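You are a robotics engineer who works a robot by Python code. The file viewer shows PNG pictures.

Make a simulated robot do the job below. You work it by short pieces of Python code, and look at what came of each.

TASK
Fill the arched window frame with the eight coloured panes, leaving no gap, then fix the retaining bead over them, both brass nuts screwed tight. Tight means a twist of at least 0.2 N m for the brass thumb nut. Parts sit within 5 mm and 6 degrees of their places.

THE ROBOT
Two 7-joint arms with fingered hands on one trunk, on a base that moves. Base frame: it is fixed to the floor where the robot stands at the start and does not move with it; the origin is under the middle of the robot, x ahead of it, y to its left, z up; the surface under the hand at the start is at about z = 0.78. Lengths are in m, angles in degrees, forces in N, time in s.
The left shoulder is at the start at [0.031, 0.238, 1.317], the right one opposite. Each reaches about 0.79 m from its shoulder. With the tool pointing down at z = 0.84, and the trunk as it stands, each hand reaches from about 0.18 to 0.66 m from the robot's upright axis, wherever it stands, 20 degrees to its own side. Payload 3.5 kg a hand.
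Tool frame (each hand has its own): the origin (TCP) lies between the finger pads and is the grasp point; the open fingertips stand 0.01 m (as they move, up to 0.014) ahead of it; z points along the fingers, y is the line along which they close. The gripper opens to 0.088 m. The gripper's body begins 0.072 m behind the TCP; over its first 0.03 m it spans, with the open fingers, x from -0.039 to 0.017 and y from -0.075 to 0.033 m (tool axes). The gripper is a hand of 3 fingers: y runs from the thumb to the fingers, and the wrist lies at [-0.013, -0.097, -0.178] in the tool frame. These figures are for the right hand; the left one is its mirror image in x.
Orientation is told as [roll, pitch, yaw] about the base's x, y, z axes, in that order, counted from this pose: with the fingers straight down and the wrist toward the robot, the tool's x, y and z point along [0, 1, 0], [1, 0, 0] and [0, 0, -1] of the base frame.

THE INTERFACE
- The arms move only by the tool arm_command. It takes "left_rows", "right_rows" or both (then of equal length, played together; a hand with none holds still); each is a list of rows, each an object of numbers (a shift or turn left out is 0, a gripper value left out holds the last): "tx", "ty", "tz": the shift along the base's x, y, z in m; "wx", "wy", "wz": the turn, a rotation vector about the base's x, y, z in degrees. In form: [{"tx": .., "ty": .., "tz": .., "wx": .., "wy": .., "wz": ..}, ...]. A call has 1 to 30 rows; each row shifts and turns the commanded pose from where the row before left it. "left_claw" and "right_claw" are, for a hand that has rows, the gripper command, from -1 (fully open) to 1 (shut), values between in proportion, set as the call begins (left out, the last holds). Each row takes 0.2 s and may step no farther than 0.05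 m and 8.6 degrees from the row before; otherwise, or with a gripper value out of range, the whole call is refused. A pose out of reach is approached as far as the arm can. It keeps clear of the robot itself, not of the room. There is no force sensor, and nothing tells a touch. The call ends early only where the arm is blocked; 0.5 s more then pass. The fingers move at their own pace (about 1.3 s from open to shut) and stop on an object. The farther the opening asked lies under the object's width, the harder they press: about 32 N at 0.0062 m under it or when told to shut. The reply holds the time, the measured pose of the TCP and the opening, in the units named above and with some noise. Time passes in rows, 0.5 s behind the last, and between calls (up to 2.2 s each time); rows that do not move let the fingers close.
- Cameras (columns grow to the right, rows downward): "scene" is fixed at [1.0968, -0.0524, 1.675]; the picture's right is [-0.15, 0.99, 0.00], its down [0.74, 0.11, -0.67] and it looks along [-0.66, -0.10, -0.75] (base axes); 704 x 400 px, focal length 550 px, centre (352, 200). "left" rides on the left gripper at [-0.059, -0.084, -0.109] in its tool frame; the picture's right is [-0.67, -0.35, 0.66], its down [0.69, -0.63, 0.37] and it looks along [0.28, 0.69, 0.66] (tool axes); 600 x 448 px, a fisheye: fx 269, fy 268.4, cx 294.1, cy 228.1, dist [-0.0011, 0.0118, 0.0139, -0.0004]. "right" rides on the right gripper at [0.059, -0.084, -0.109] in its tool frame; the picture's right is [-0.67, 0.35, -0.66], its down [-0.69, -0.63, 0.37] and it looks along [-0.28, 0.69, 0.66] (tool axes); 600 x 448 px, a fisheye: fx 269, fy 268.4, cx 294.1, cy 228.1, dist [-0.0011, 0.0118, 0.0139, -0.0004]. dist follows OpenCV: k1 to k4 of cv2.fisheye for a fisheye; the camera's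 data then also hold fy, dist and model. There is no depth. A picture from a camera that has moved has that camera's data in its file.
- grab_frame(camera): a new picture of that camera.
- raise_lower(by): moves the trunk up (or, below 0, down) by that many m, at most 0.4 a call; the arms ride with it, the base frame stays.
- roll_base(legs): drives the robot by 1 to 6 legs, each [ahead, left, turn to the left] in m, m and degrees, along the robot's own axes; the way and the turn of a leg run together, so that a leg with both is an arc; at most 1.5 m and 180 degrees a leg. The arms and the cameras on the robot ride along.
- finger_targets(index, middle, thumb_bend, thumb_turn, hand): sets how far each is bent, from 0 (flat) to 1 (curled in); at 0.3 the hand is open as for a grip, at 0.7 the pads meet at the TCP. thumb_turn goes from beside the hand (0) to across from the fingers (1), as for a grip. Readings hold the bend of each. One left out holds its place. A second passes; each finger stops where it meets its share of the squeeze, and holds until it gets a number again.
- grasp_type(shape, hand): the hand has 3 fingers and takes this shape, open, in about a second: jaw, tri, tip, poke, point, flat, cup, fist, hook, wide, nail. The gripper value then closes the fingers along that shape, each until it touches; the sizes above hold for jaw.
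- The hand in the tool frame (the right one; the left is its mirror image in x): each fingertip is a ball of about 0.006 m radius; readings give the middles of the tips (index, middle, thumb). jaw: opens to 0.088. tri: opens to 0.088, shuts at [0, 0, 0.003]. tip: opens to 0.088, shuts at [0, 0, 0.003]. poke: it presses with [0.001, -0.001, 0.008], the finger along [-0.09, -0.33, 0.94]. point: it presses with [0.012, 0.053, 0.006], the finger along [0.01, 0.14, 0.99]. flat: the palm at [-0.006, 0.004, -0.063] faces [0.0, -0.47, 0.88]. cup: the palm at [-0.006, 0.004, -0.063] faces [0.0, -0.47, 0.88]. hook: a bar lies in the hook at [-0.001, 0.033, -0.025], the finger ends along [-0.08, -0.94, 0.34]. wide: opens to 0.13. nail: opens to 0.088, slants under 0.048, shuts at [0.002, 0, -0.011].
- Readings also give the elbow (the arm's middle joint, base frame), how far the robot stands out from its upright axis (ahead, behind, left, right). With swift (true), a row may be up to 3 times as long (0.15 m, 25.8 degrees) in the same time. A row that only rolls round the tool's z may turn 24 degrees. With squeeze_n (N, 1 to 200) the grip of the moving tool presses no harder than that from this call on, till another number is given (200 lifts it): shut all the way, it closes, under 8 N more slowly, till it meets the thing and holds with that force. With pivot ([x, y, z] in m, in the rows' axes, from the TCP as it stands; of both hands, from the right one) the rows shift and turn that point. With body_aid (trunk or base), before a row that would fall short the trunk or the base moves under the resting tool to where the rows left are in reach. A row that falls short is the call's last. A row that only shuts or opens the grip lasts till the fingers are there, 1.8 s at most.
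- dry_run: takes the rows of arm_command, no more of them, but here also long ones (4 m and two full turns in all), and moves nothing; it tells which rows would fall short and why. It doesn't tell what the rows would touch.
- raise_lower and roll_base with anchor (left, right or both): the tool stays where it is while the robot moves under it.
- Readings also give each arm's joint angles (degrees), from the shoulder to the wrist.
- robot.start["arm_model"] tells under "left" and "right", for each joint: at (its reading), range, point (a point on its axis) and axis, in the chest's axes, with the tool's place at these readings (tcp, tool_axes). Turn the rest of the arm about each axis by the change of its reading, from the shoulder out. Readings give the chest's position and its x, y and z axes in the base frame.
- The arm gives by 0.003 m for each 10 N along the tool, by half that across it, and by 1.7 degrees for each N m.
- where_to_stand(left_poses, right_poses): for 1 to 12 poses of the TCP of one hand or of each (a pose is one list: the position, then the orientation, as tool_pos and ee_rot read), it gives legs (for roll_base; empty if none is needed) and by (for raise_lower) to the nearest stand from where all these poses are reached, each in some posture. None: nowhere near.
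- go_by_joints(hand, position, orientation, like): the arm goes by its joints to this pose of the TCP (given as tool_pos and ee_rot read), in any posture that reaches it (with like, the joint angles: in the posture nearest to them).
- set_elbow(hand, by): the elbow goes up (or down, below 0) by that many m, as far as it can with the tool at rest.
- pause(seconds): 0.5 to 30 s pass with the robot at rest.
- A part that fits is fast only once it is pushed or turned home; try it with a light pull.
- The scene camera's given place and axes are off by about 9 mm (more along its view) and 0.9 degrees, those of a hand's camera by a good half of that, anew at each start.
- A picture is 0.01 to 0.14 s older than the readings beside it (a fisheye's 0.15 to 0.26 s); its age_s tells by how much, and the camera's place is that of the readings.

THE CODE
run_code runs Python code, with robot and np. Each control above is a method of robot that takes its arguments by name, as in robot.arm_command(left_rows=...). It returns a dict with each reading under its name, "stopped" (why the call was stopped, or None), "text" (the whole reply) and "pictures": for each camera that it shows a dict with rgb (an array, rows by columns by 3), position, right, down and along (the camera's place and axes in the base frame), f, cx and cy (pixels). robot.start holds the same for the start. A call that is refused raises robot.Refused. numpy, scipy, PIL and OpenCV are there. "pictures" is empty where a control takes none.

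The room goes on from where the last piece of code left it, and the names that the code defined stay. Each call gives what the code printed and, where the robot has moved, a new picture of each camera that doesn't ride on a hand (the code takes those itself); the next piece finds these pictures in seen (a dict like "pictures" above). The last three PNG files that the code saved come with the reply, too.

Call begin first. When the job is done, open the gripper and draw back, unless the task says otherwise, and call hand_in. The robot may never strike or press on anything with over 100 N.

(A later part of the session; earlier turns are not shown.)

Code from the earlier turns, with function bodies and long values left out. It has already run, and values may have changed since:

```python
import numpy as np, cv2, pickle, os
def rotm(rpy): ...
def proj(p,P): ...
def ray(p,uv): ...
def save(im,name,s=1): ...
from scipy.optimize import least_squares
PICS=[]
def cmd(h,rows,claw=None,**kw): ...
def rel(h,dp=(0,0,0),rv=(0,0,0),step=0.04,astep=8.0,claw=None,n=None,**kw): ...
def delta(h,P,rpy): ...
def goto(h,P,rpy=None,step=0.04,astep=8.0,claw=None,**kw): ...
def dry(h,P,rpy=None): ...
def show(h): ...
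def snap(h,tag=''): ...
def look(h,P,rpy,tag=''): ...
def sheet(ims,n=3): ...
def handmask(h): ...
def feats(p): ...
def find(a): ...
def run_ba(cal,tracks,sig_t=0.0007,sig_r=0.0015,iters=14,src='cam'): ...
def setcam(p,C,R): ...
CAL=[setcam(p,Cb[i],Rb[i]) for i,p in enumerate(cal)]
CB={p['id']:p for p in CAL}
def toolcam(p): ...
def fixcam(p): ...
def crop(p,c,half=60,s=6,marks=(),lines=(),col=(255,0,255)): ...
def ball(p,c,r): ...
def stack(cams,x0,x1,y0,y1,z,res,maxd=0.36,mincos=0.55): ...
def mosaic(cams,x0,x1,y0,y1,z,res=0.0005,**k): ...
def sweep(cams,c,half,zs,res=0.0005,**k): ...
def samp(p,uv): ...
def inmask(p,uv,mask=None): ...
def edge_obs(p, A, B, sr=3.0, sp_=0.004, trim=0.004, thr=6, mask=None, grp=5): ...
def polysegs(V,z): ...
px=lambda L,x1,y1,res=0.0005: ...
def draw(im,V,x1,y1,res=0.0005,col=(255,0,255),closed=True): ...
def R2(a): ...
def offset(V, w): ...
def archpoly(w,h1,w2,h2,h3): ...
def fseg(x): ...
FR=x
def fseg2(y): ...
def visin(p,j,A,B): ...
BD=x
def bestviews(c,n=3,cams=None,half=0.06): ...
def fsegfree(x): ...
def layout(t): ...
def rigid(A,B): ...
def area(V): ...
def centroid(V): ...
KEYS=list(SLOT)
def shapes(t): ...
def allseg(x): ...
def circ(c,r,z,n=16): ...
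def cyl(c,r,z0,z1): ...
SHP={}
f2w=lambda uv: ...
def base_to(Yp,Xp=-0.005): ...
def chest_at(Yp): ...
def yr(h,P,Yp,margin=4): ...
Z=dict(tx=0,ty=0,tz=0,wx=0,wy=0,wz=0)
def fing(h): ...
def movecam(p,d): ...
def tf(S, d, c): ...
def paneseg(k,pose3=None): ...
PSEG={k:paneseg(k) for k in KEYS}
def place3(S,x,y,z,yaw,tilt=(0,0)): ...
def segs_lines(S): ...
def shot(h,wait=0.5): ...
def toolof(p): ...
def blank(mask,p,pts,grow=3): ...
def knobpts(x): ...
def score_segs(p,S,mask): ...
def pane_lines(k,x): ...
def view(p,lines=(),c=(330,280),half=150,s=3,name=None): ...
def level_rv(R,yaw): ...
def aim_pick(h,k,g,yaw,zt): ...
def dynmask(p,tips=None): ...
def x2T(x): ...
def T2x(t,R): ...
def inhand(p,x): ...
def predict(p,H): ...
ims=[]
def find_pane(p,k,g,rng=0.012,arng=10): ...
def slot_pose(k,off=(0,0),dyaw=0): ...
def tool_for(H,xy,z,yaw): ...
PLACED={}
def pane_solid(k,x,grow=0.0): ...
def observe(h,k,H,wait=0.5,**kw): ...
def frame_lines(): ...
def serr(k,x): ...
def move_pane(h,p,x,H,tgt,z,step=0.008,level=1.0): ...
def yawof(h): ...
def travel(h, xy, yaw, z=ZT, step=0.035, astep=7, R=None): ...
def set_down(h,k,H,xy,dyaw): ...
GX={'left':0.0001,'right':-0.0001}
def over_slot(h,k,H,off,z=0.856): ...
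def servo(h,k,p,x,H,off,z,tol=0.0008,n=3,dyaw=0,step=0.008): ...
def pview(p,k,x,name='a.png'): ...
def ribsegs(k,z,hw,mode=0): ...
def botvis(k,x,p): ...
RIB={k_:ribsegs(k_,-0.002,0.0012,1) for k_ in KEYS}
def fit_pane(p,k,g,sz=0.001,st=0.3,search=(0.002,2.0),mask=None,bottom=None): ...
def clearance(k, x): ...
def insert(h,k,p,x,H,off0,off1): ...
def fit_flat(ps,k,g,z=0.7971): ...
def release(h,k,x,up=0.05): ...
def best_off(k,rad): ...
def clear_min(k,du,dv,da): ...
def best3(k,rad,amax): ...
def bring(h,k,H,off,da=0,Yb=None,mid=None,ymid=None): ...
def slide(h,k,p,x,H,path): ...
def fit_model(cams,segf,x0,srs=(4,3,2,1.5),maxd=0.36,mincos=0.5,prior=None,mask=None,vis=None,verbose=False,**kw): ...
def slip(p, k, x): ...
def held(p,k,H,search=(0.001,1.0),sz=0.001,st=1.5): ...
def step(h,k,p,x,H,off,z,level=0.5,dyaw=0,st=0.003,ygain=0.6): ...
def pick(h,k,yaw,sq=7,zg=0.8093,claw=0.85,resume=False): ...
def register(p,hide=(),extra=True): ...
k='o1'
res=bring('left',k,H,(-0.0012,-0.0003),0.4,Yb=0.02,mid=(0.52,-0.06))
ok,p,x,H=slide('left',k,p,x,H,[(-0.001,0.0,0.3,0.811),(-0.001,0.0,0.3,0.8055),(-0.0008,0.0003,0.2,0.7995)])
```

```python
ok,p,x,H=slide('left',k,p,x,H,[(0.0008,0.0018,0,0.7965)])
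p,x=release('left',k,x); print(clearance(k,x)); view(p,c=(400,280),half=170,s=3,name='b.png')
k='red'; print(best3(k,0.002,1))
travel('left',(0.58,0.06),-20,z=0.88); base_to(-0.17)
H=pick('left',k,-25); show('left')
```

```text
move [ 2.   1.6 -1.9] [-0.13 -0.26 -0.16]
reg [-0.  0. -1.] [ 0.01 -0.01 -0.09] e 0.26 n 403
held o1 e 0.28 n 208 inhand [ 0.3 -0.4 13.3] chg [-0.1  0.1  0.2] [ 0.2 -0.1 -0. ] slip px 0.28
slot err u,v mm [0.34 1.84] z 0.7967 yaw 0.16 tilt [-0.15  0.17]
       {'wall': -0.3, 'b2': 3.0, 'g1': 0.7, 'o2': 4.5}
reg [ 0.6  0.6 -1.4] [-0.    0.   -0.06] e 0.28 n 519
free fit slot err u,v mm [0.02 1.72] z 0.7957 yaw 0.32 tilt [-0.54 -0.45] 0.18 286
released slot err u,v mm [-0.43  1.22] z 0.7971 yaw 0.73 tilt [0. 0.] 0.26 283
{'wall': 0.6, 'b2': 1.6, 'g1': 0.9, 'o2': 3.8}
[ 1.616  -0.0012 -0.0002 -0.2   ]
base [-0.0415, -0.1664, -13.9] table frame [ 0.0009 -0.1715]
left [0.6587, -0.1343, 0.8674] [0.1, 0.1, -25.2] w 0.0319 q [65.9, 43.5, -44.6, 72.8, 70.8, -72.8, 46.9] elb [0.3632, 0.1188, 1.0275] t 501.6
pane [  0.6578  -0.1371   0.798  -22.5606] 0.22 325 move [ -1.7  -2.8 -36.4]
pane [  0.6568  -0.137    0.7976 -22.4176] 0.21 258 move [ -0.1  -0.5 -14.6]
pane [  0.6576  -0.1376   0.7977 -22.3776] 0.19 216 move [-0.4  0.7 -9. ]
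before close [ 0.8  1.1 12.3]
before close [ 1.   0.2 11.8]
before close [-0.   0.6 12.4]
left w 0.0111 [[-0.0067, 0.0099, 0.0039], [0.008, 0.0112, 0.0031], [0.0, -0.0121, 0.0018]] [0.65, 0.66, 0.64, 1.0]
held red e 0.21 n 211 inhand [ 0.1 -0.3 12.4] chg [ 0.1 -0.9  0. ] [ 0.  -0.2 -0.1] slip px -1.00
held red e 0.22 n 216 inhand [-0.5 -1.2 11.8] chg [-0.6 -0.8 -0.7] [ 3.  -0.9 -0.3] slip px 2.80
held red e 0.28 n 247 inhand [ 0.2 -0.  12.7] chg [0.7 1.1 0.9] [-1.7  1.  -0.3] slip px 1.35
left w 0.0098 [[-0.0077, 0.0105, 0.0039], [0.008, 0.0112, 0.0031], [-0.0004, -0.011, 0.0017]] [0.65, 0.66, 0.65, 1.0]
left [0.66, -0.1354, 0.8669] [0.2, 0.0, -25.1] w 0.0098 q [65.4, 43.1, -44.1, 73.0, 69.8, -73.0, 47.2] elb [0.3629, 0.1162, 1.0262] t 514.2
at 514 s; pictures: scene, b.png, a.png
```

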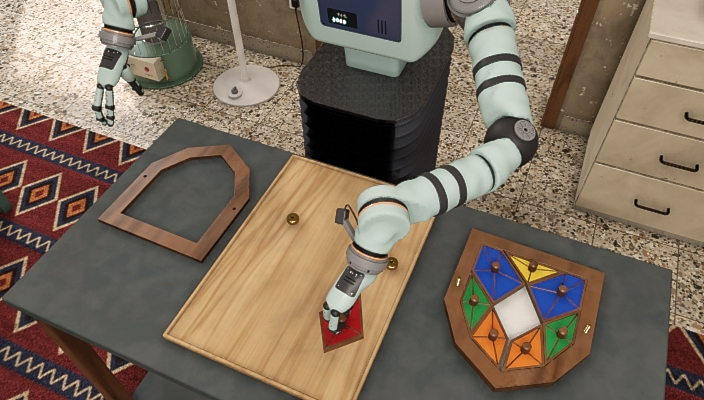

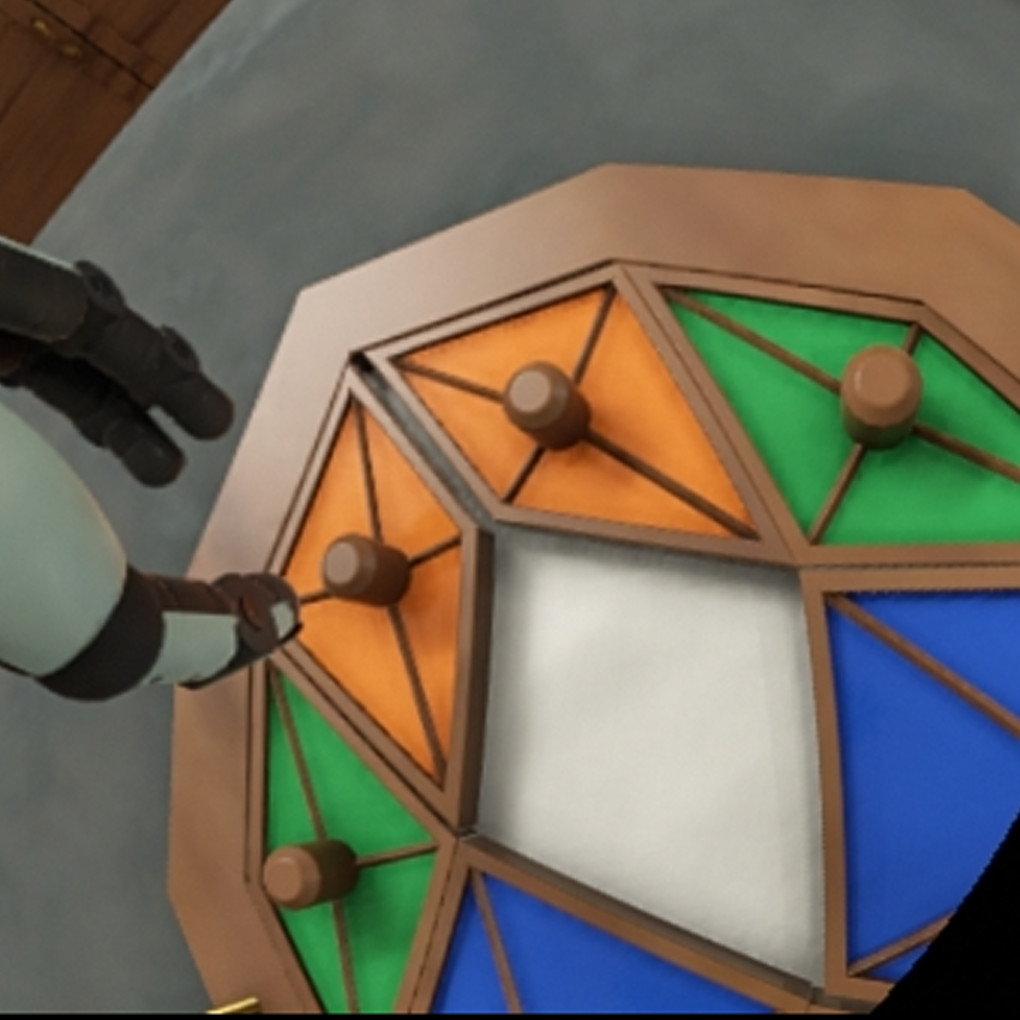

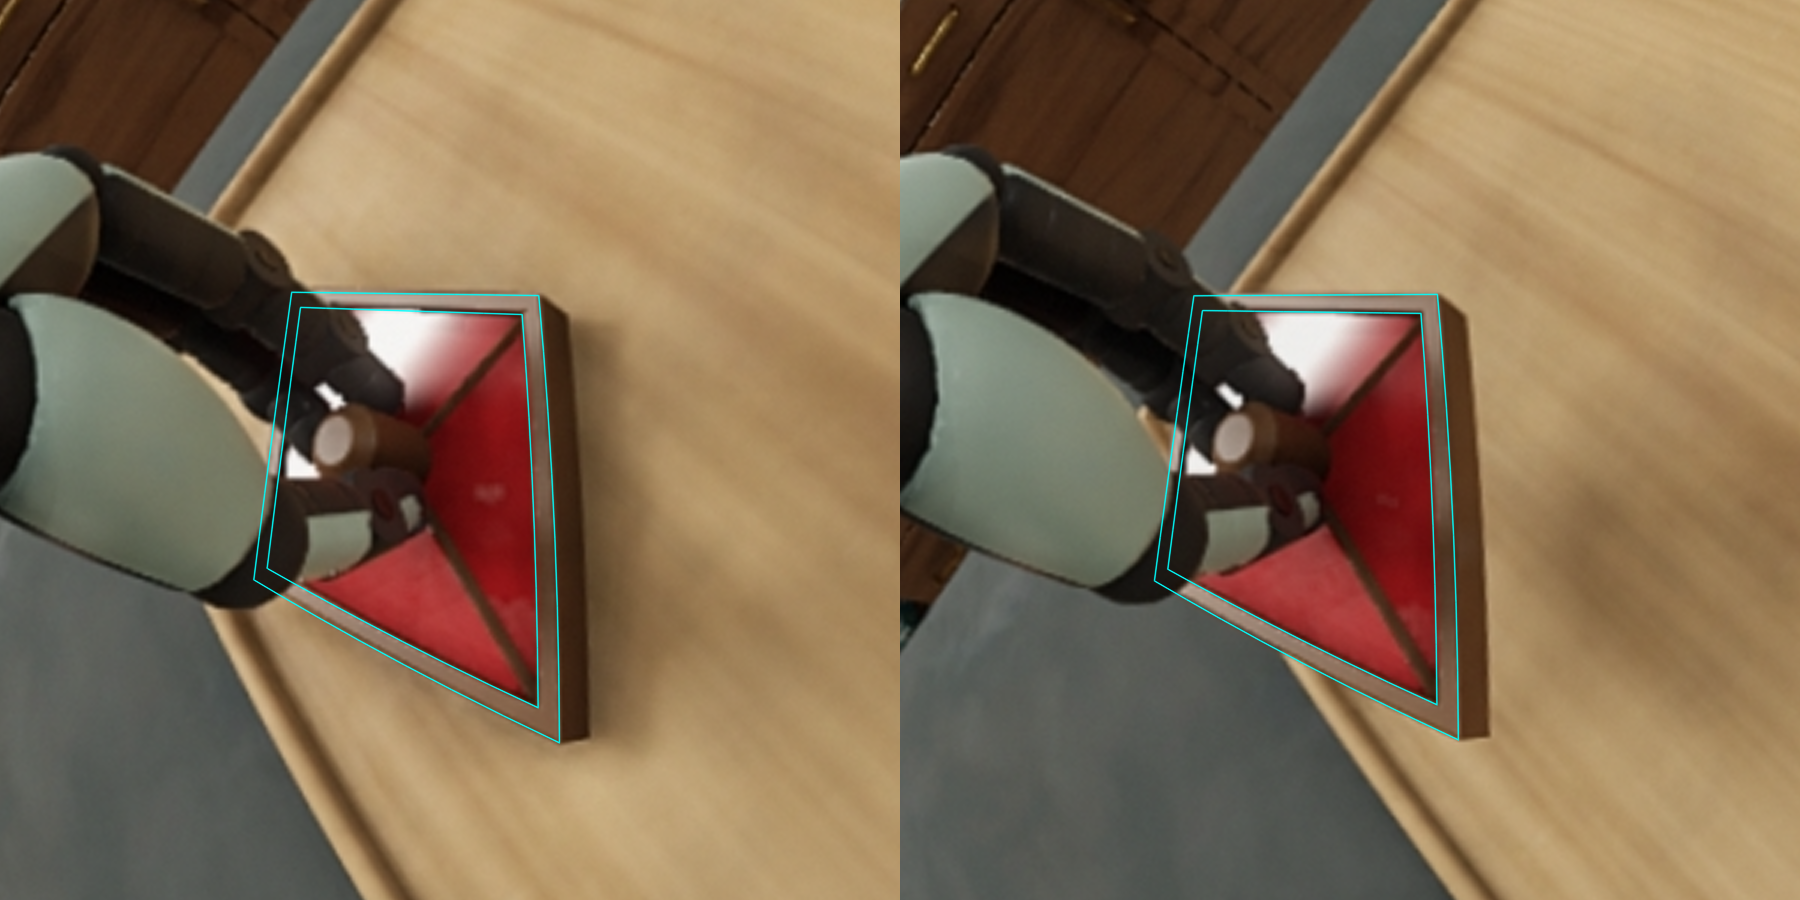

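```python
res=bring('left',k,H,(-0.001,0.0),0,Yb=0.02,mid=(0.55,-0.08))
if res: p,x,H=res
```

```text
base [-0.0042, 0.016, -14.5] table frame [-0.008   0.0145]
held red e 0.20 n 246 inhand [ 0.2  0.  12.7] chg [-0.   0.1  0. ] [-0.   0.3 -0.6] slip px 3.94
left w 0.0098 [[-0.0077, 0.0105, 0.0039], [0.008, 0.0112, 0.0031], [-0.0004, -0.011, 0.0017]] [0.65, 0.66, 0.65, 1.0]
left [0.5572, 0.1721, 0.8678] [-0.3, -1.6, -20.3] w 0.0099 q [38.3, 74.4, -36.2, 119.4, 66.4, -72.3, 71.0] elb [0.3115, 0.4609, 1.0524] t 519.5
left w 0.0099 [[-0.0077, 0.0105, 0.0039], [0.008, 0.0112, 0.0031], [-0.0004, -0.011, 0.0017]] [0.65, 0.66, 0.65, 1.0]
reg [-0.4  0.3  0.2] [-0.05 -0.   -0.01] e 0.28 n 742
held red e 0.28 n 248 inhand [ 0.3  0.3 13. ] chg [0.1 0.3 0.3] [-1.6 -0.6  0.5] slip px 3.43
slot err u,v mm [-1.8   1.06] z 0.8550 yaw -0.44 tilt [-1.29 -1.3 ]
   move [  0.8  -1.5 -23. ] [1.28 1.31 0.44]
reg [ 0.9  0.7 -0.9] [-0.03  0.   -0.04] e 0.28 n 716
held red e 0.26 n 249 inhand [ 0.2  0.3 13.2] chg [-0.1  0.   0.2] [ 2.1 -1.1  3.4] slip px 3.28
slot err u,v mm [-1.32  0.37] z 0.8321 yaw -3.55 tilt [0.   2.35]
   move [ -0.3  -0.5 -18.2] [ 0.07 -2.35  3.55]
reg [-0.3 -0.2  0.1] [-0.02 -0.02 -0.02] e 0.26 n 706
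held red e 0.28 n 250 inhand [-0.3  0.5 13.1] chg [-0.5  0.2 -0.1] [-0.4  0.4 -1.9] slip px 5.78
slot err u,v mm [-0.83 -1.37] z 0.8144 yaw 2.14 tilt [ 0.08 -0.39]
   move [ 0.3  1.4 -0.4] [-0.07  0.39 -2.14]
reg [-0.2  0.6  0.4] [-0.01  0.   -0.02] e 0.30 n 701
held red e 0.27 n 252 inhand [-0.4  0.4 12.9] chg [-0.1 -0.1 -0.2] [-0.  -0.3  0.1] slip px 0.38
slot err u,v mm [-0.7  -0.87] z 0.8146 yaw -0.21 tilt [-0.21 -0.2 ]
{'wall': 55.9, 'b2': 2.5, 'yel': 3.3, 'b1': 1.4, 'g2': 1.5, 'g1': 3.3, 'o2': 0.8, 'o1': 1.9}
at 524 s; pictures: scene, b.png
```

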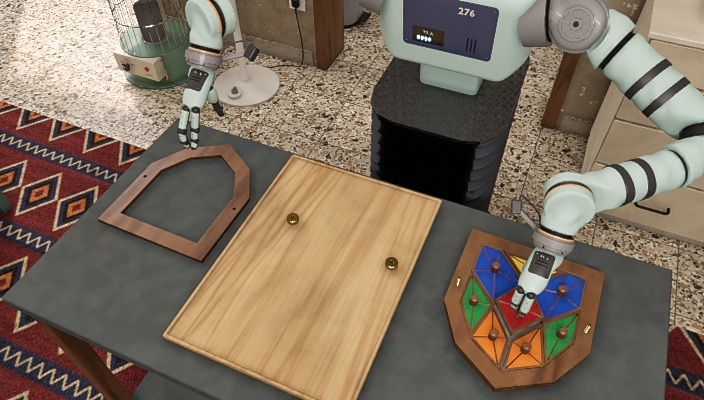

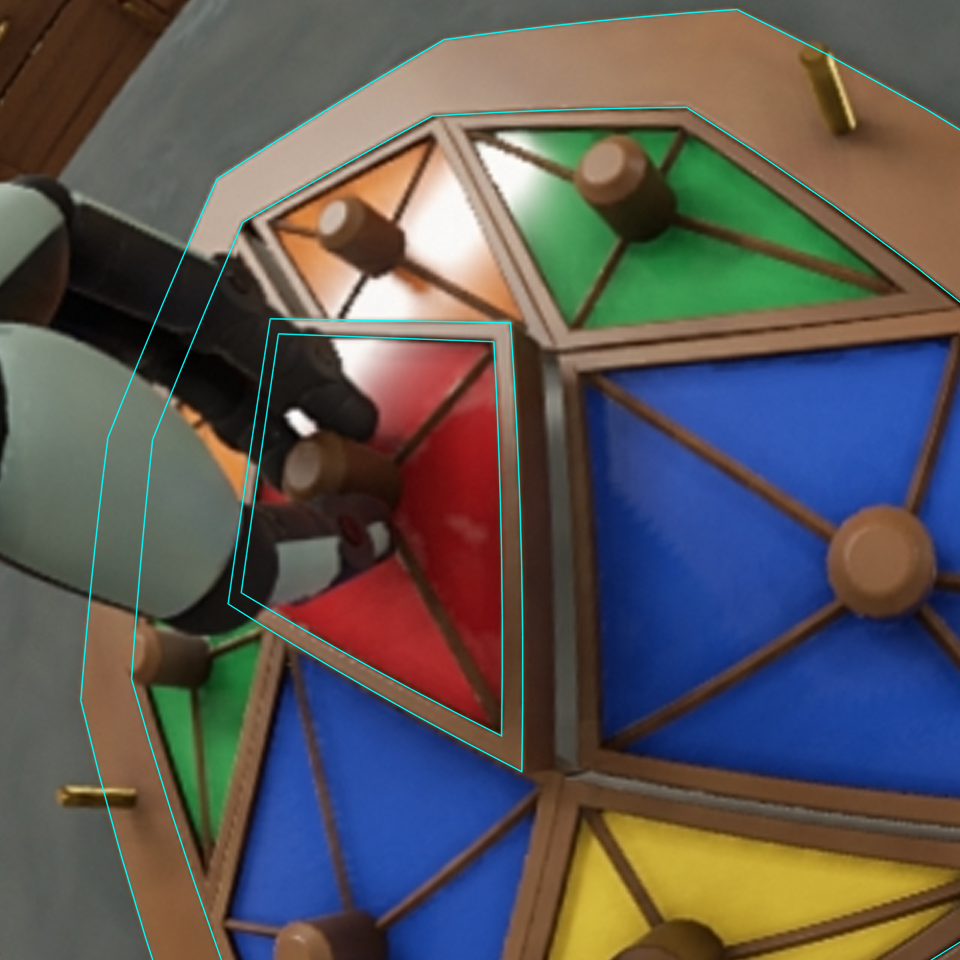

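```python
for i in range(5):
    p,x,H=step('left',k,p,x,H,(-0.0012,0.0),0.811,ygain=1.0,level=0.8); c_=clearance(k,x); print(c_)
    if min(c_.values())>=1.1: break
if min(c_.values())>=0.8:
    ok,p,x,H=slide('left',k,p,x,H,[(-0.0012,0.0,0,0.8062),(-0.001,0.0,0,0.801)])
```

```text
move [-0.2  0.9 -3.6] [0.17 0.16 0.21]
reg [-0.8  0.   0.4] [-0.02  0.   -0.05] e 0.31 n 707
held red e 0.36 n 242 inhand [-0.8  0.1 12.9] chg [-0.4 -0.3  0.1] [ 0.   0.2 -4.3] slip px 4.36
slot err u,v mm [-1.67 -0.08] z 0.8104 yaw 4.12 tilt [-0.25  0.24]
{'wall': 55.5, 'b2': -0.6, 'yel': 5.5, 'b1': -2.3, 'g2': 3.1, 'g1': 3.6, 'o2': 0.3, 'o1': -0.2}
   move [ 0.5 -0.1  0.6] [ 0.19 -0.2  -4.12]
reg [0.3 0.2 0.1] [-0.03 -0.01 -0.04] e 0.30 n 692
held red e 0.38 n 244 inhand [-0.2  0.6 13.3] chg [0.6 0.5 0.3] [-0.3  0.5  1.8] slip px 4.24
slot err u,v mm [-0.01  0.69] z 0.8102 yaw -1.63 tilt [ 0.42 -0.38]
{'wall': 55.4, 'b2': 0.3, 'yel': 2.4, 'b1': 2.6, 'g2': 3.0, 'g1': 2.2, 'o2': 1.2, 'o1': -0.5}
   move [-1.3 -0.3  0.8] [-0.35  0.29  1.63]
reg [ 0.3  0.4 -0.5] [-0.   -0.01 -0.05] e 0.31 n 702
held red e 0.30 n 246 inhand [-0.   0.6 13.3] chg [ 0.1 -0.  -0. ] [-0.3  0.4  0.3] slip px 1.14
slot err u,v mm [-1.35  0.6 ] z 0.8114 yaw -0.46 tilt [ 0.26 -0.8 ]
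{'wall': 56.8, 'b2': 0.8, 'yel': 1.5, 'b1': 2.3, 'g2': 2.9, 'g1': 1.7, 'o2': 2.5, 'o1': 0.9}
   move [ 0.1 -0.6 -0.4] [-0.21  0.64  0.46]
reg [-0.8  0.6 -0.6] [-0.01  0.02 -0.06] e 0.32 n 699
held red e 0.32 n 248 inhand [ 0.   0.7 13.3] chg [0.  0.1 0. ] [-0.2  0.3 -0. ] slip px 0.74
slot err u,v mm [-0.48  0.4 ] z 0.8108 yaw 0.06 tilt [ 0.39 -0.53]
{'wall': 55.9, 'b2': 1.3, 'yel': 2.7, 'b1': 2.6, 'g2': 3.0, 'g1': 1.9, 'o2': 1.7, 'o1': 0.7}
   move [-0.7 -0.1  0.2] [-0.31  0.42 -0.06]
reg [ 0.4  0.9 -0.4] [ 0.    0.01 -0.06] e 0.28 n 699
held red e 0.24 n 247 inhand [-0.   0.7 13.4] chg [-0.  -0.1  0.1] [-0.   0.1 -0. ] slip px 1.19
slot err u,v mm [-1.14 -0.98] z 0.8105 yaw 0.05 tilt [ 0.45 -0.08]
{'wall': 56.5, 'b2': 2.1, 'yel': 3.1, 'b1': 1.0, 'g2': 1.5, 'g1': 3.1, 'o2': 1.0, 'o1': 2.3}
   move [ 0.2  1.  -4.3] [-0.23  0.04 -0.05]
reg [0.2 0.3 0.3] [-0.03 -0.03 -0.06] e 0.28 n 696
held red e 0.28 n 211 inhand [-0.   0.6 13.3] chg [-0.  -0.1 -0. ] [-0.  0. -0.] slip px 0.49
slot err u,v mm [-2.4   0.11] z 0.8063 yaw 0.08 tilt [-0.03 -0.13]
       {'wall': 57.8, 'b2': 0.6, 'yel': 1.5, 'b1': 1.2, 'g2': 2.9, 'g1': 2.1, 'o2': 2.6, 'o1': 2.3}
   move [ 1.3 -0.5 -5.3] [ 0.01  0.07 -0.08]
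reg [-0.3 -0.4  0.2] [-0.01 -0.   -0.05] e 0.30 n 687
held red e 0.32 n 213 inhand [-0.2  0.6 13.3] chg [-0.1  0.  -0.1] [-0.  -0.1  0.2] slip px 0.91
slot err u,v mm [-0.69 -0.18] z 0.8012 yaw -0.07 tilt [-0.08 -0.12]
       {'wall': 56.3, 'b2': 1.8, 'yel': 2.9, 'b1': 2.0, 'g2': 2.3, 'g1': 2.6, 'o2': 1.3, 'o1': 1.4}
at 533 s; pictures: scene, a.png
```

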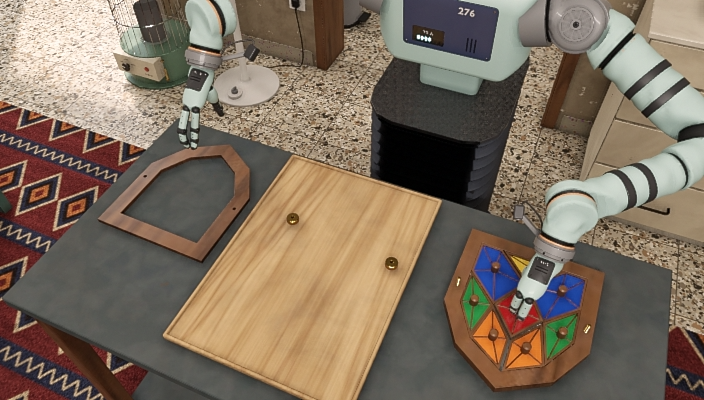

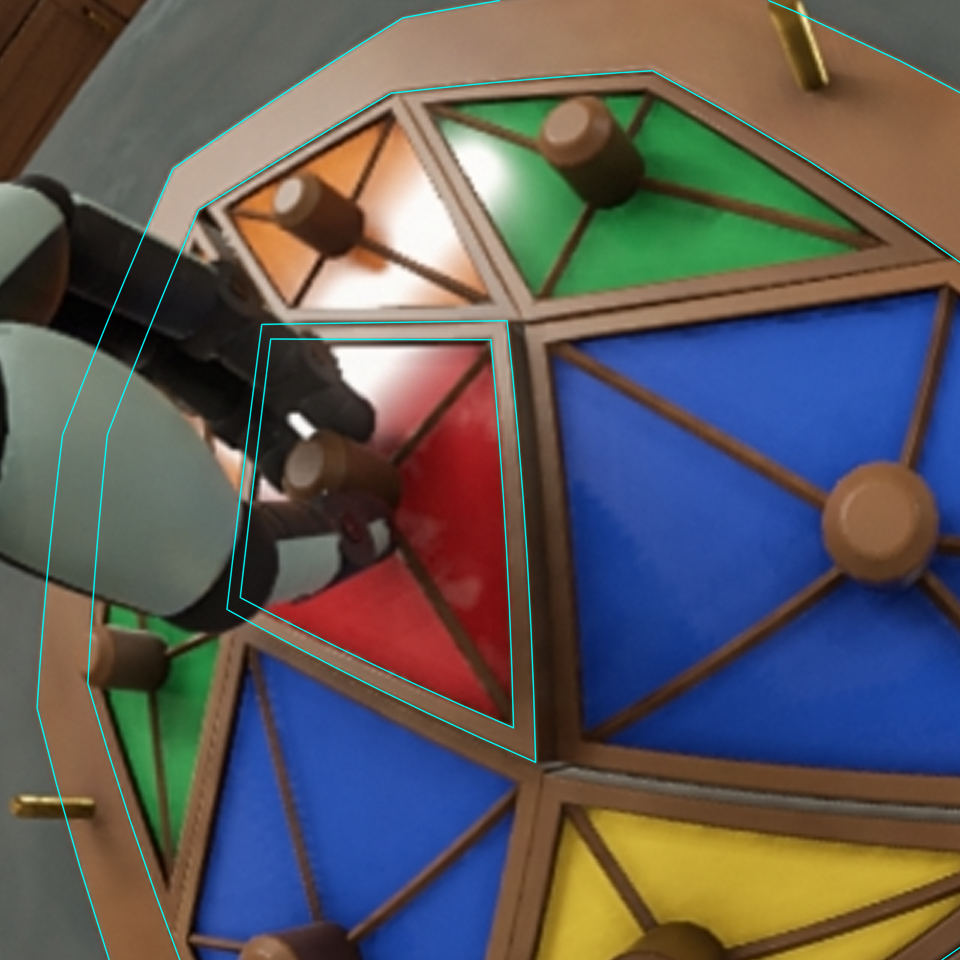

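```python
ok,p,x,H=slide('left',k,p,x,H,[(-0.0005,0.0,0,0.7965)])
p,x=release('left',k,x); print(clearance(k,x))
cmd('left',[Z],0.25)
W=[]
for P,y in [((0.60,0.23,0.90),-10),((0.66,0.22,0.90),-20),((0.55,0.22,0.90),-60),((0.52,0.12,0.90),-100),((0.58,0.27,0.92),-20),((0.54,0.22,0.90),25)]:
    if travel('left',P[:2],y,z=P[2]):
        q=register(shot('left'),extra=False); W.append(q)
def fit_all(W):
    out={}
    for kk in KEYS:
        for q in W:
            m=q['mask']
            for k2,xx in PLACED.items(): m=blank(m,q,knobpts(xx),2)
            q['fmask']=m
        n_=len(SHP[kk]); S=np.vstack([PSEG[kk][n_:],RIB[kk]])
        x,e,n=fit_model(W,lambda x:place3(S,*x[:4],x[4:]),np.r_[PLACED[kk][:4],0,0],srs=(3,2,1.5),mincos=0.6,maxd=0.3,sp_=0.003,trim=0.003)
        print(kk,serr(kk,x),round(e,2),n); out[kk]=x
    return out
FIN=fit_all(W)
def mosaic2(W,z,res=0.00035):
    us=np.arange(0.29,-0.04,-res); vs=np.arange(0.15,-0.15,-res); U,V=np.meshgrid(us,vs,indexing='ij'); P=np.concatenate([f2w(np.stack([U,V],-1)),np.full(U.shape+(1,),z)],-1)
    acc=0;ws=0
    for q in W:
        uv=proj(q,P).astype(np.float32); m=cv2.remap(q['mask'],uv[...,0],uv[...,1],cv2.INTER_NEAREST)>0
        d=np.linalg.norm(P-q['position'],axis=-1); w=(m*((q['position'][2]-z)/d)**40)[...,None]
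        acc=acc+w*cv2.remap(q['rgb'],uv[...,0],uv[...,1],cv2.INTER_CUBIC); ws=ws+w
    return (acc/np.maximum(ws,1e-30)).astype(np.uint8)
save(mosaic2(W,0.7968),'a.png')
```

```text
move [ 0.2  0.1 -4.7] [0.04 0.06 0.07]
reg [-0.2  0.6 -0.6] [ 0.02  0.01 -0.05] e 0.34 n 688
held red e 0.27 n 213 inhand [ 0.3  0.6 13.2] chg [ 0.5  0.  -0. ] [ 0.1 -0.2  1.2] slip px 5.80
slot err u,v mm [0.45 1.05] z 0.7960 yaw -1.24 tilt [-0.26 -0.01]
       {'wall': 55.4, 'b2': 0.7, 'yel': 2.5, 'b1': 3.1, 'g2': 3.4, 'g1': 2.0, 'o2': 1.4, 'o1': -0.7}
reg [0.3 0.2 0.5] [-0.02 -0.   -0.05] e 0.27 n 789
free fit slot err u,v mm [0.1  0.67] z 0.7961 yaw -1.52 tilt [-0.46 -0.52] 0.26 314
released slot err u,v mm [-0.31  0.41] z 0.7971 yaw -1.36 tilt [0. 0.] 0.25 310
{'wall': 55.7, 'b2': 0.7, 'yel': 1.7, 'b1': 2.2, 'g2': 2.6, 'g1': 2.4, 'o2': 1.3, 'o1': 0.2}
reg [-0.3 -0.2 -0.7] [-0.    0.01  0.  ] e 0.08 n 145
reg [ 1.1  0.1 -0.5] [ 0. -0. -0.] e 0.10 n 128
reg [-0.2  0.8  0.8] [0.   0.01 0.01] e 0.08 n 207
reg [ 1.4  1.1 -1.1] [ 0.01 -0.01 -0.01] e 0.07 n 116
reg [ 0.1 -0.2 -0.9] [ 0. -0.  0.] e 0.05 n 132
reg [ 0.7  0.4 -0.1] [ 0.02  0.02 -0.02] e 0.16 n 193
red slot err u,v mm [0.11 0.71] z 0.7964 yaw -1.37 tilt [-0.51 -0.93] 0.26 839
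yel slot err u,v mm [-1.1   1.85] z 0.7945 yaw 0.18 tilt [-1.   -0.66] 0.26 518
g1 slot err u,v mm [-1.06  0.62] z 0.7972 yaw -0.45 tilt [ 1.4  -1.52] 0.24 589
g2 slot err u,v mm [-0.61 -1.04] z 0.7966 yaw -0.21 tilt [-0.27 -0.61] 0.2 633
b1 slot err u,v mm [-0.93 -1.04] z 0.7962 yaw -0.03 tilt [-0.96 -0.27] 0.25 927
b2 slot err u,v mm [-0.7   0.92] z 0.7967 yaw -0.08 tilt [ 0.57 -0.98] 0.26 1007
o1 slot err u,v mm [0.55 1.12] z 0.7964 yaw 0.59 tilt [ 0.68 -0.29] 0.26 570
o2 slot err u,v mm [-0.15 -1.72] z 0.7963 yaw -0.48 tilt [ 0.44 -0.19] 0.2 617
at 551 s; pictures: scene, a.png
```

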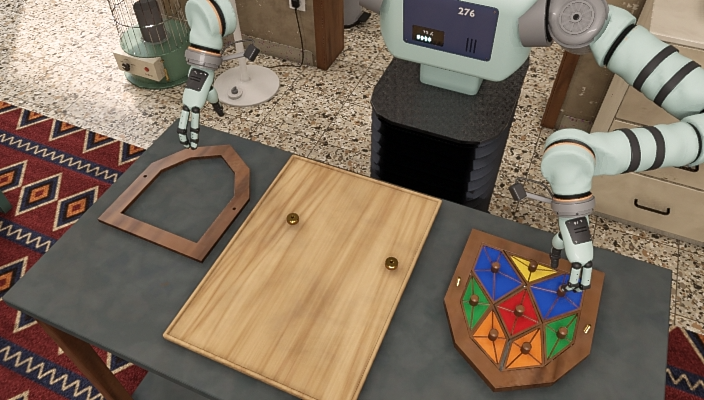

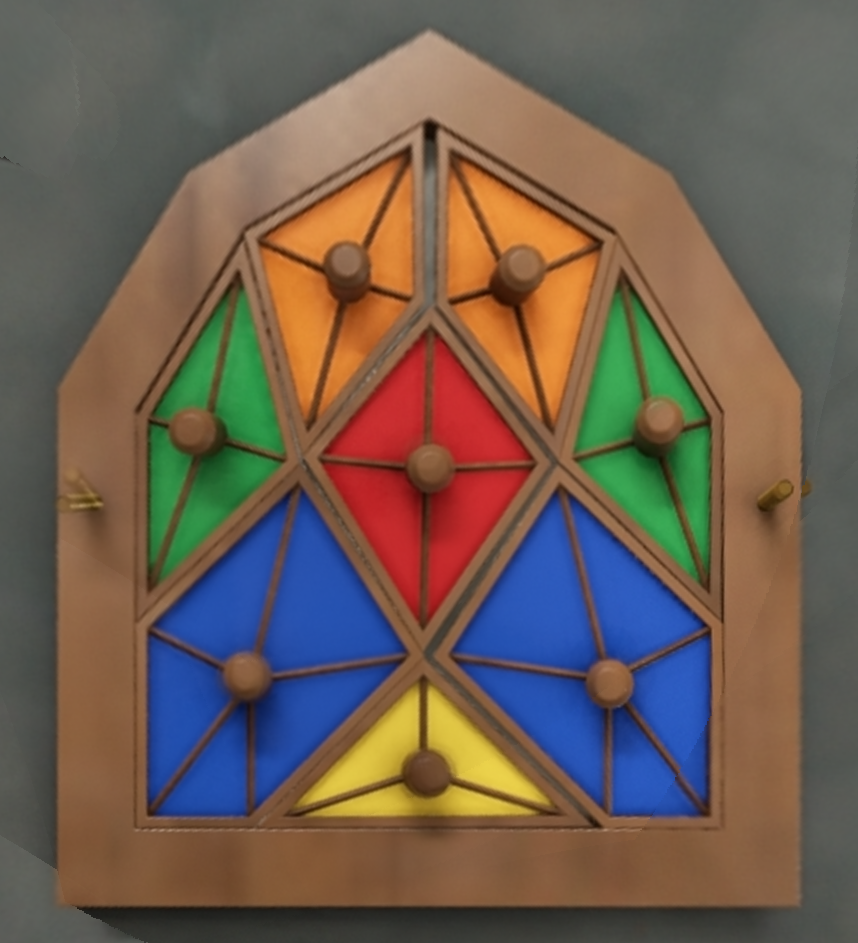

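```python
for kk in KEYS: PLACED[kk]=np.r_[FIN[kk][:2],0.7965,FIN[kk][3],0,0]
def nudge(h,k,off,yaw=-18,zg=0.8085):
    g=PLACED[k].copy()
    if not travel(h,g[:2],yaw,z=0.855): return
    cmd(h,[Z],0.3)
    def ob():
        p=register(shot(h),[pane_solid(k,g,0.002)]); x,e,n=fit_flat(p,k,g,0.7965); return p,x
    for zt in (0.83,0.818,zg,zg):
        p,x=ob(); tp,tR=toolof(p); tgt=np.r_[x[:2]-(rotm([0,0,yaw])@[GX[h],-0.0004,0])[:2],zt]
        if zt==zg and np.abs(tgt-tp).max()<0.0008: break
        rel(h,tgt-tp,level_rv(tR,yaw),step=0.01)
    cmd(h,[Z],0.85,squeeze_n=7)
    for i in range(3):
        p,x=ob(); print(k,serr(k,x)); s=slot_pose(k,off); d=s[:2]-x[:2]; da=(s[2]-x[3]+180)%360-180
        if np.linalg.norm(d)<0.0006 and abs(da)<0.8: break
        g=x; rel(h,[d[0],d[1],0],[0,0,np.clip(da,-1.5,1.5)])
    cmd(h,[Z],0.3); rel(h,(0,0,0.045),step=0.012); p,x=ob(); print('->',k,serr(k,x)); PLACED[k]=x; return p
import io,contextlib
def quiet(f,*a,keep=('slot','STOP','NOT','LOST'),**k):
    b=io.StringIO()
    with contextlib.redirect_stdout(b): r=f(*a,**k)
    print('\n'.join(l for l in b.getvalue().splitlines() if any(s in l for s in keep))); return r
p=quiet(nudge,'left','o2',(0.0003,-0.0002))
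p=quiet(nudge,'left','o1',(0.0003,0.0001))
p=quiet(nudge,'left','yel',(-0.0005,0.0002),yaw=-25)
view(p,c=(380,220),half=200,s=3,name='a.png')
```

```text
o2 slot err u,v mm [-0.7  -1.71] z 0.7965 yaw -0.59 tilt [0. 0.]
o2 slot err u,v mm [ 0.06 -0.39] z 0.7965 yaw 0.65 tilt [0. 0.]
-> o2 slot err u,v mm [ 0.02 -0.61] z 0.7965 yaw 0.88 tilt [0. 0.]
o1 slot err u,v mm [0.76 1.  ] z 0.7965 yaw 0.30 tilt [0. 0.]
o1 slot err u,v mm [0.94 0.79] z 0.7965 yaw 0.11 tilt [0. 0.]
o1 slot err u,v mm [0.26 0.22] z 0.7965 yaw -0.82 tilt [0. 0.]
-> o1 slot err u,v mm [-0.16 -0.7 ] z 0.7965 yaw -0.65 tilt [0. 0.]
yel slot err u,v mm [-1.33  1.08] z 0.7965 yaw -0.23 tilt [0. 0.]
yel slot err u,v mm [-1.15  0.78] z 0.7965 yaw 0.04 tilt [0. 0.]
yel slot err u,v mm [-1.12  0.49] z 0.7965 yaw 0.12 tilt [0. 0.]
-> yel slot err u,v mm [0.06 0.89] z 0.7965 yaw 0.11 tilt [0. 0.]
at 591 s; pictures: scene, a.png
```

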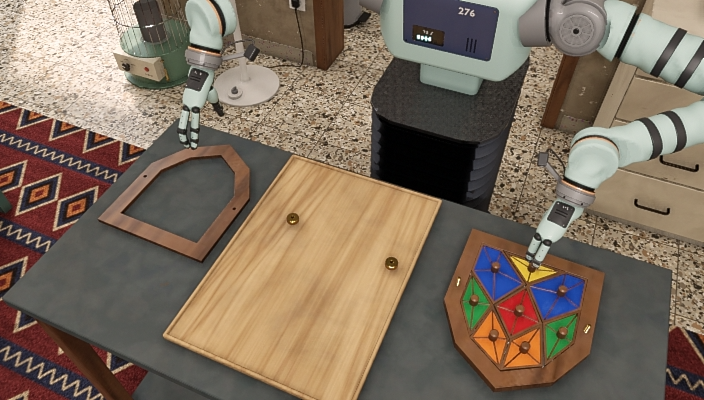

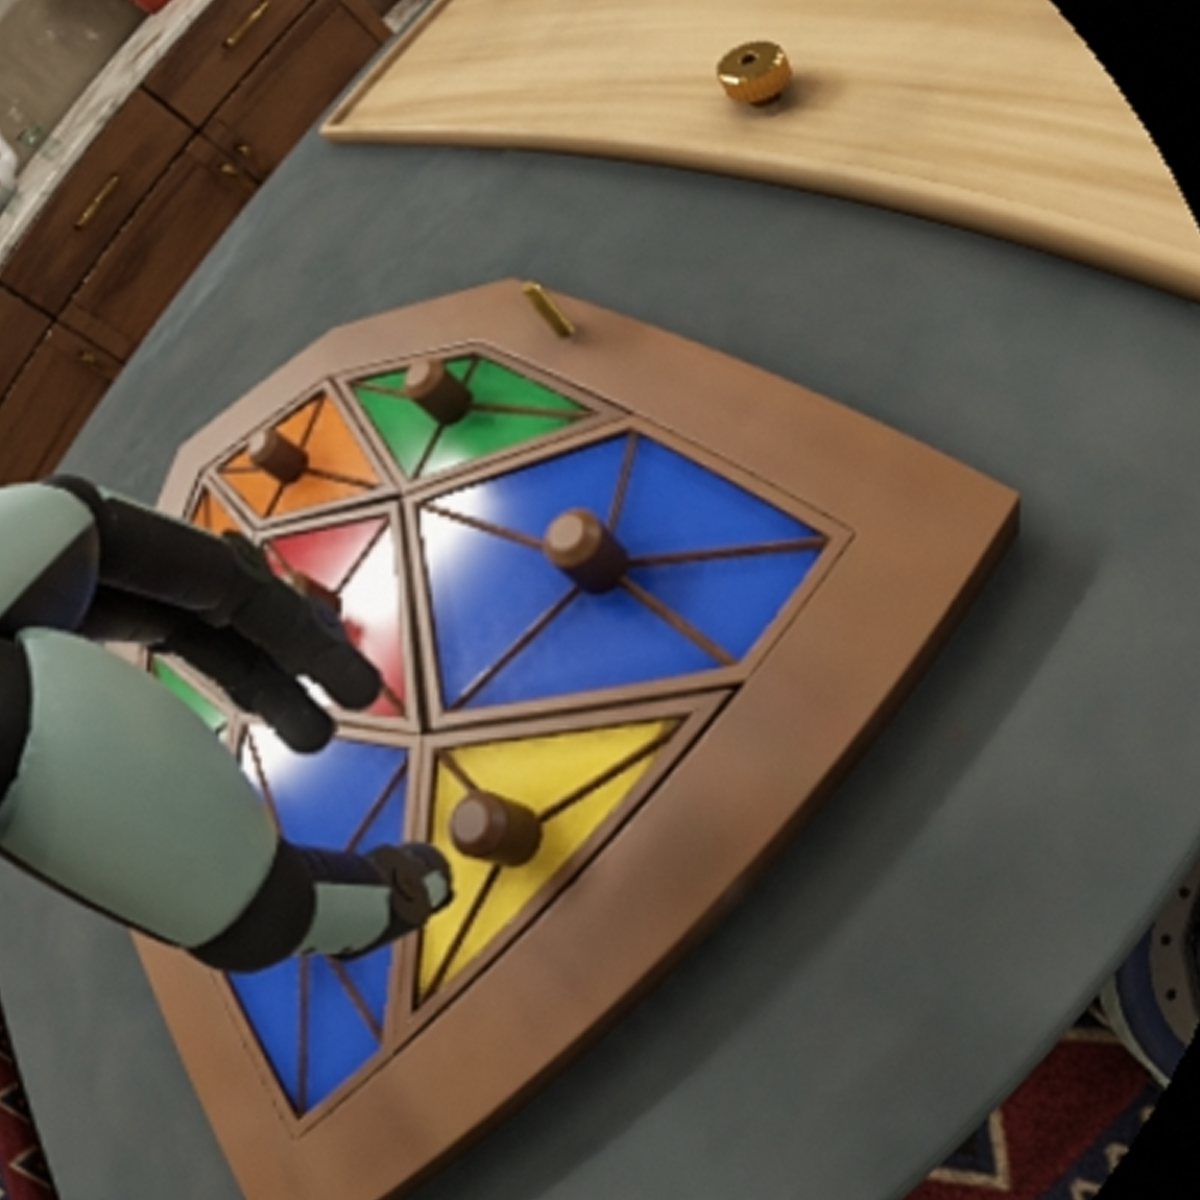

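```python
b2w=lambda uv:np.asarray(uv)@R2(BD[2]).T+BD[:2]
def circsegs(c,r,z,n=12):
    t=np.linspace(0,2*np.pi,n,endpoint=False); C=np.array(c)+r*np.c_[np.cos(t),np.sin(t)]; T=np.c_[-np.sin(t),np.cos(t)]*0.0002
    return np.stack([np.c_[C-T,np.full(n,z)],np.c_[C+T,np.full(n,z)]],1)
HO=[]
camsB=CAL+[fixcam(q) for q in PICS if q['hand']=='right' and q['tag']=='room']
for c0 in ([0.395,-0.4105],[0.3325,-0.635]):
    x,e,n=fit_model(camsB,lambda x:circsegs(x[:2],x[2],BD[3]),[*c0,0.0035],srs=(2,1.5,1.2),maxd=0.28,mincos=0.7,trim=0.0001,grp=1)
    print(x,e,n,'bead local',(x[:2]-BD[:2])@R2(BD[2])); HO.append(x[:2])
print('hole spacing',np.linalg.norm(HO[0]-HO[1]))
def studsegs(c,r,p,z0=0.800,z1=0.818):
    d=np.array(c)-p['position'][:2]; n=np.array([-d[1],d[0]])/np.linalg.norm(d)
    return np.array([[np.r_[c+s*r*n,z0],np.r_[c+s*r*n,z1]] for s in (-1,1)])
cams=[q for q in CAL if q['hand']=='left']
SU=[]
for sgn in (1,-1):
    c=f2w([0.1135,sgn*0.1164])
    use=[q for q in cams if 0.07<np.linalg.norm(q['position'][:2]-c)<0.25 and inmask(q,proj(q,[*c,0.81]))]
    x=np.r_[c,0.0026]
    for it in range(3):
        A=[];b=[]
        for q in use:
            for (P0,P1),s in zip(studsegs(x[:2],x[2],q),(-1,1)):
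                t,u,nn,g=edge_obs(q,P0,P1,1.5,sp_=0.002,trim=0.001,grp=3)
                d=x[:2]-q['position'][:2]; n=np.array([-d[1],d[0]])/np.linalg.norm(d)
                for ti,ui in zip(t,u):
                    rr=ray(q,ui); Pz=q['position'][:2]+rr[:2]*np.linalg.norm(d)**2/(rr[:2]@d); A.append([*n,s]); b.append(Pz@n)
        sol=least_squares(lambda y:(np.array(A)@y-b)*1000,x,loss='cauchy',f_scale=0.3); x=sol.x
    print(x,len(use),len(b),np.median(np.abs(sol.fun)),'frame local',(x[:2]-FR[:2])@R2(FR[2])); SU.append(x[:2])
print('stud spacing',np.linalg.norm(SU[0]-SU[1]))
ims=[]
for k_,i in [(0,2),(0,4),(0,8),(0,7),(1,2),(1,5),(1,7),(1,31)]:
    c=SU[k_]; p=CB[i]; ims.append(crop(p,proj(p,[*c,0.808]),20,10,lines=cyl(c,0.0025,0.797,0.8225),col=(0,255,255)))
for c,i in [(HO[0],13),(HO[0],14),(HO[1],14),(HO[1],13)]:
    p=CB[i]; ims.append(crop(p,proj(p,[*c,0.79]),20,10,lines=cyl(c,0.0035,BD[3],BD[3]),col=(0,255,255)))
save(sheet(ims,4),'a.png')
```

```text
[ 0.3951 -0.41    0.0033] 0.19222295499225966 48 bead local [ 0.1074 -0.1165]
Traceback (most recent call last):
  File "code69", line 9, in <module>
    x,e,n=fit_model(camsB,lambda x:circsegs(x[:2],x[2],BD[3]),[*c0,0.0035],srs=(2,1.5,1.2),maxd=0.28,mincos=0.7,trim=0.0001,grp=1)
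          ~~~~~~~~~^^^^^^^^^^^^^^^^^^^^^^^^^^^^^^^^^^^^^^^^^^^^^^^^^^^^^^^^^^^^^^^^^^^^^^^^^^^^^^^^^^^^^^^^^^^^^^^^^^^^^^^^^^^^^^^
  File "code53", line 19, in fit_model
    r=f(x); r2=pf(x); w=1/np.sqrt(1+(r/(max(0.4,sr/4)*(2 if it==0 else 1)))**2)
  File "code53", line 16, in f
    S=segf(x); return np.concatenate([((proj(p,S[si,0]+t[:,None]*(S[si,1]-S[si,0]))-u)*n).sum(1)*np.sqrt(w) for p,si,t,u,n,w in O])
                      ~~~~~~~~~~~~~~^^^^^^^^^^^^^^^^^^^^^^^^^^^^^^^^^^^^^^^^^^^^^^^^^^^^^^^^^^^^^^^^^^^^^^^^^^^^^^^^^^^^^^^^^^^^^^^
ValueError: need at least one array to concatenate
at 591 s; pictures: none, as the robot has not moved
```

```python
x,e,n=fit_model(camsB,lambda x:circsegs(x[:2],x[2],BD[3]),[0.3325,-0.635,0.0033],srs=(2,1.5,1.2),maxd=0.42,mincos=0.55,trim=0.0001,grp=1)
print(x,e,n,'bead local',(x[:2]-BD[:2])@R2(BD[2])); HO=[HO[0],x[:2]]
print('hole spacing',np.linalg.norm(HO[0]-HO[1]))
def studsegs(c,r,p,z0=0.800,z1=0.818):
    d=np.array(c)-p['position'][:2]; n=np.array([-d[1],d[0]])/np.linalg.norm(d)
    return np.array([[np.r_[c+s*r*n,z0],np.r_[c+s*r*n,z1]] for s in (-1,1)])
cams=[q for q in CAL if q['hand']=='left']
SU=[]
for sgn in (1,-1):
    c=f2w([0.1135,sgn*0.1164])
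    use=[q for q in cams if 0.07<np.linalg.norm(q['position'][:2]-c)<0.25 and inmask(q,proj(q,[*c,0.81]))]
    x=np.r_[c,0.0026]
    for it in range(3):
        A=[];b=[]
        for q in use:
            for (P0,P1),s in zip(studsegs(x[:2],x[2],q),(-1,1)):
                t,u,nn,g=edge_obs(q,P0,P1,1.5,sp_=0.002,trim=0.001,grp=3)
                d=x[:2]-q['position'][:2]; n=np.array([-d[1],d[0]])/np.linalg.norm(d)
                for ti,ui in zip(t,u):
                    rr=ray(q,ui); Pz=q['position'][:2]+rr[:2]*np.linalg.norm(d)**2/(rr[:2]@d); A.append([*n,s]); b.append(Pz@n)
        sol=least_squares(lambda y:(np.array(A)@y-b)*1000,x,loss='cauchy',f_scale=0.3); x=sol.x
    print(x,len(use),len(b),np.median(np.abs(sol.fun)),'frame local',(x[:2]-FR[:2])@R2(FR[2])); SU.append(x[:2])
print('stud spacing',np.linalg.norm(SU[0]-SU[1]))
ims=[]
for k_,i in [(0,2),(0,4),(0,8),(0,7),(1,2),(1,5),(1,7),(1,31)]:
    c=SU[k_]; p=CB[i]; ims.append(crop(p,proj(p,[*c,0.808]),20,10,lines=cyl(c,0.0025,0.797,0.8225),col=(0,255,255)))
for c,i in [(HO[0],13),(HO[0],14),(HO[1],14),(HO[1],13)]:
    p=CB[i]; ims.append(crop(p,proj(p,[*c,0.79]),20,10,lines=cyl(c,0.0033,BD[3],BD[3]),col=(0,255,255)))
save(sheet(ims,4),'a.png')
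```

```text
[ 0.3326 -0.6348  0.0029] 0.2011654952675994 70 bead local [0.1077 0.1168]
hole spacing 0.23332000622672502
[0.5812 0.285  0.0031] 10 138 0.16587993523050248 frame local [0.1144 0.1173]
[0.5153 0.0619 0.002 ] 11 154 0.2523966490292906 frame local [ 0.112  -0.1154]
stud spacing 0.23270700856837118
at 591 s; pictures: a.png
```

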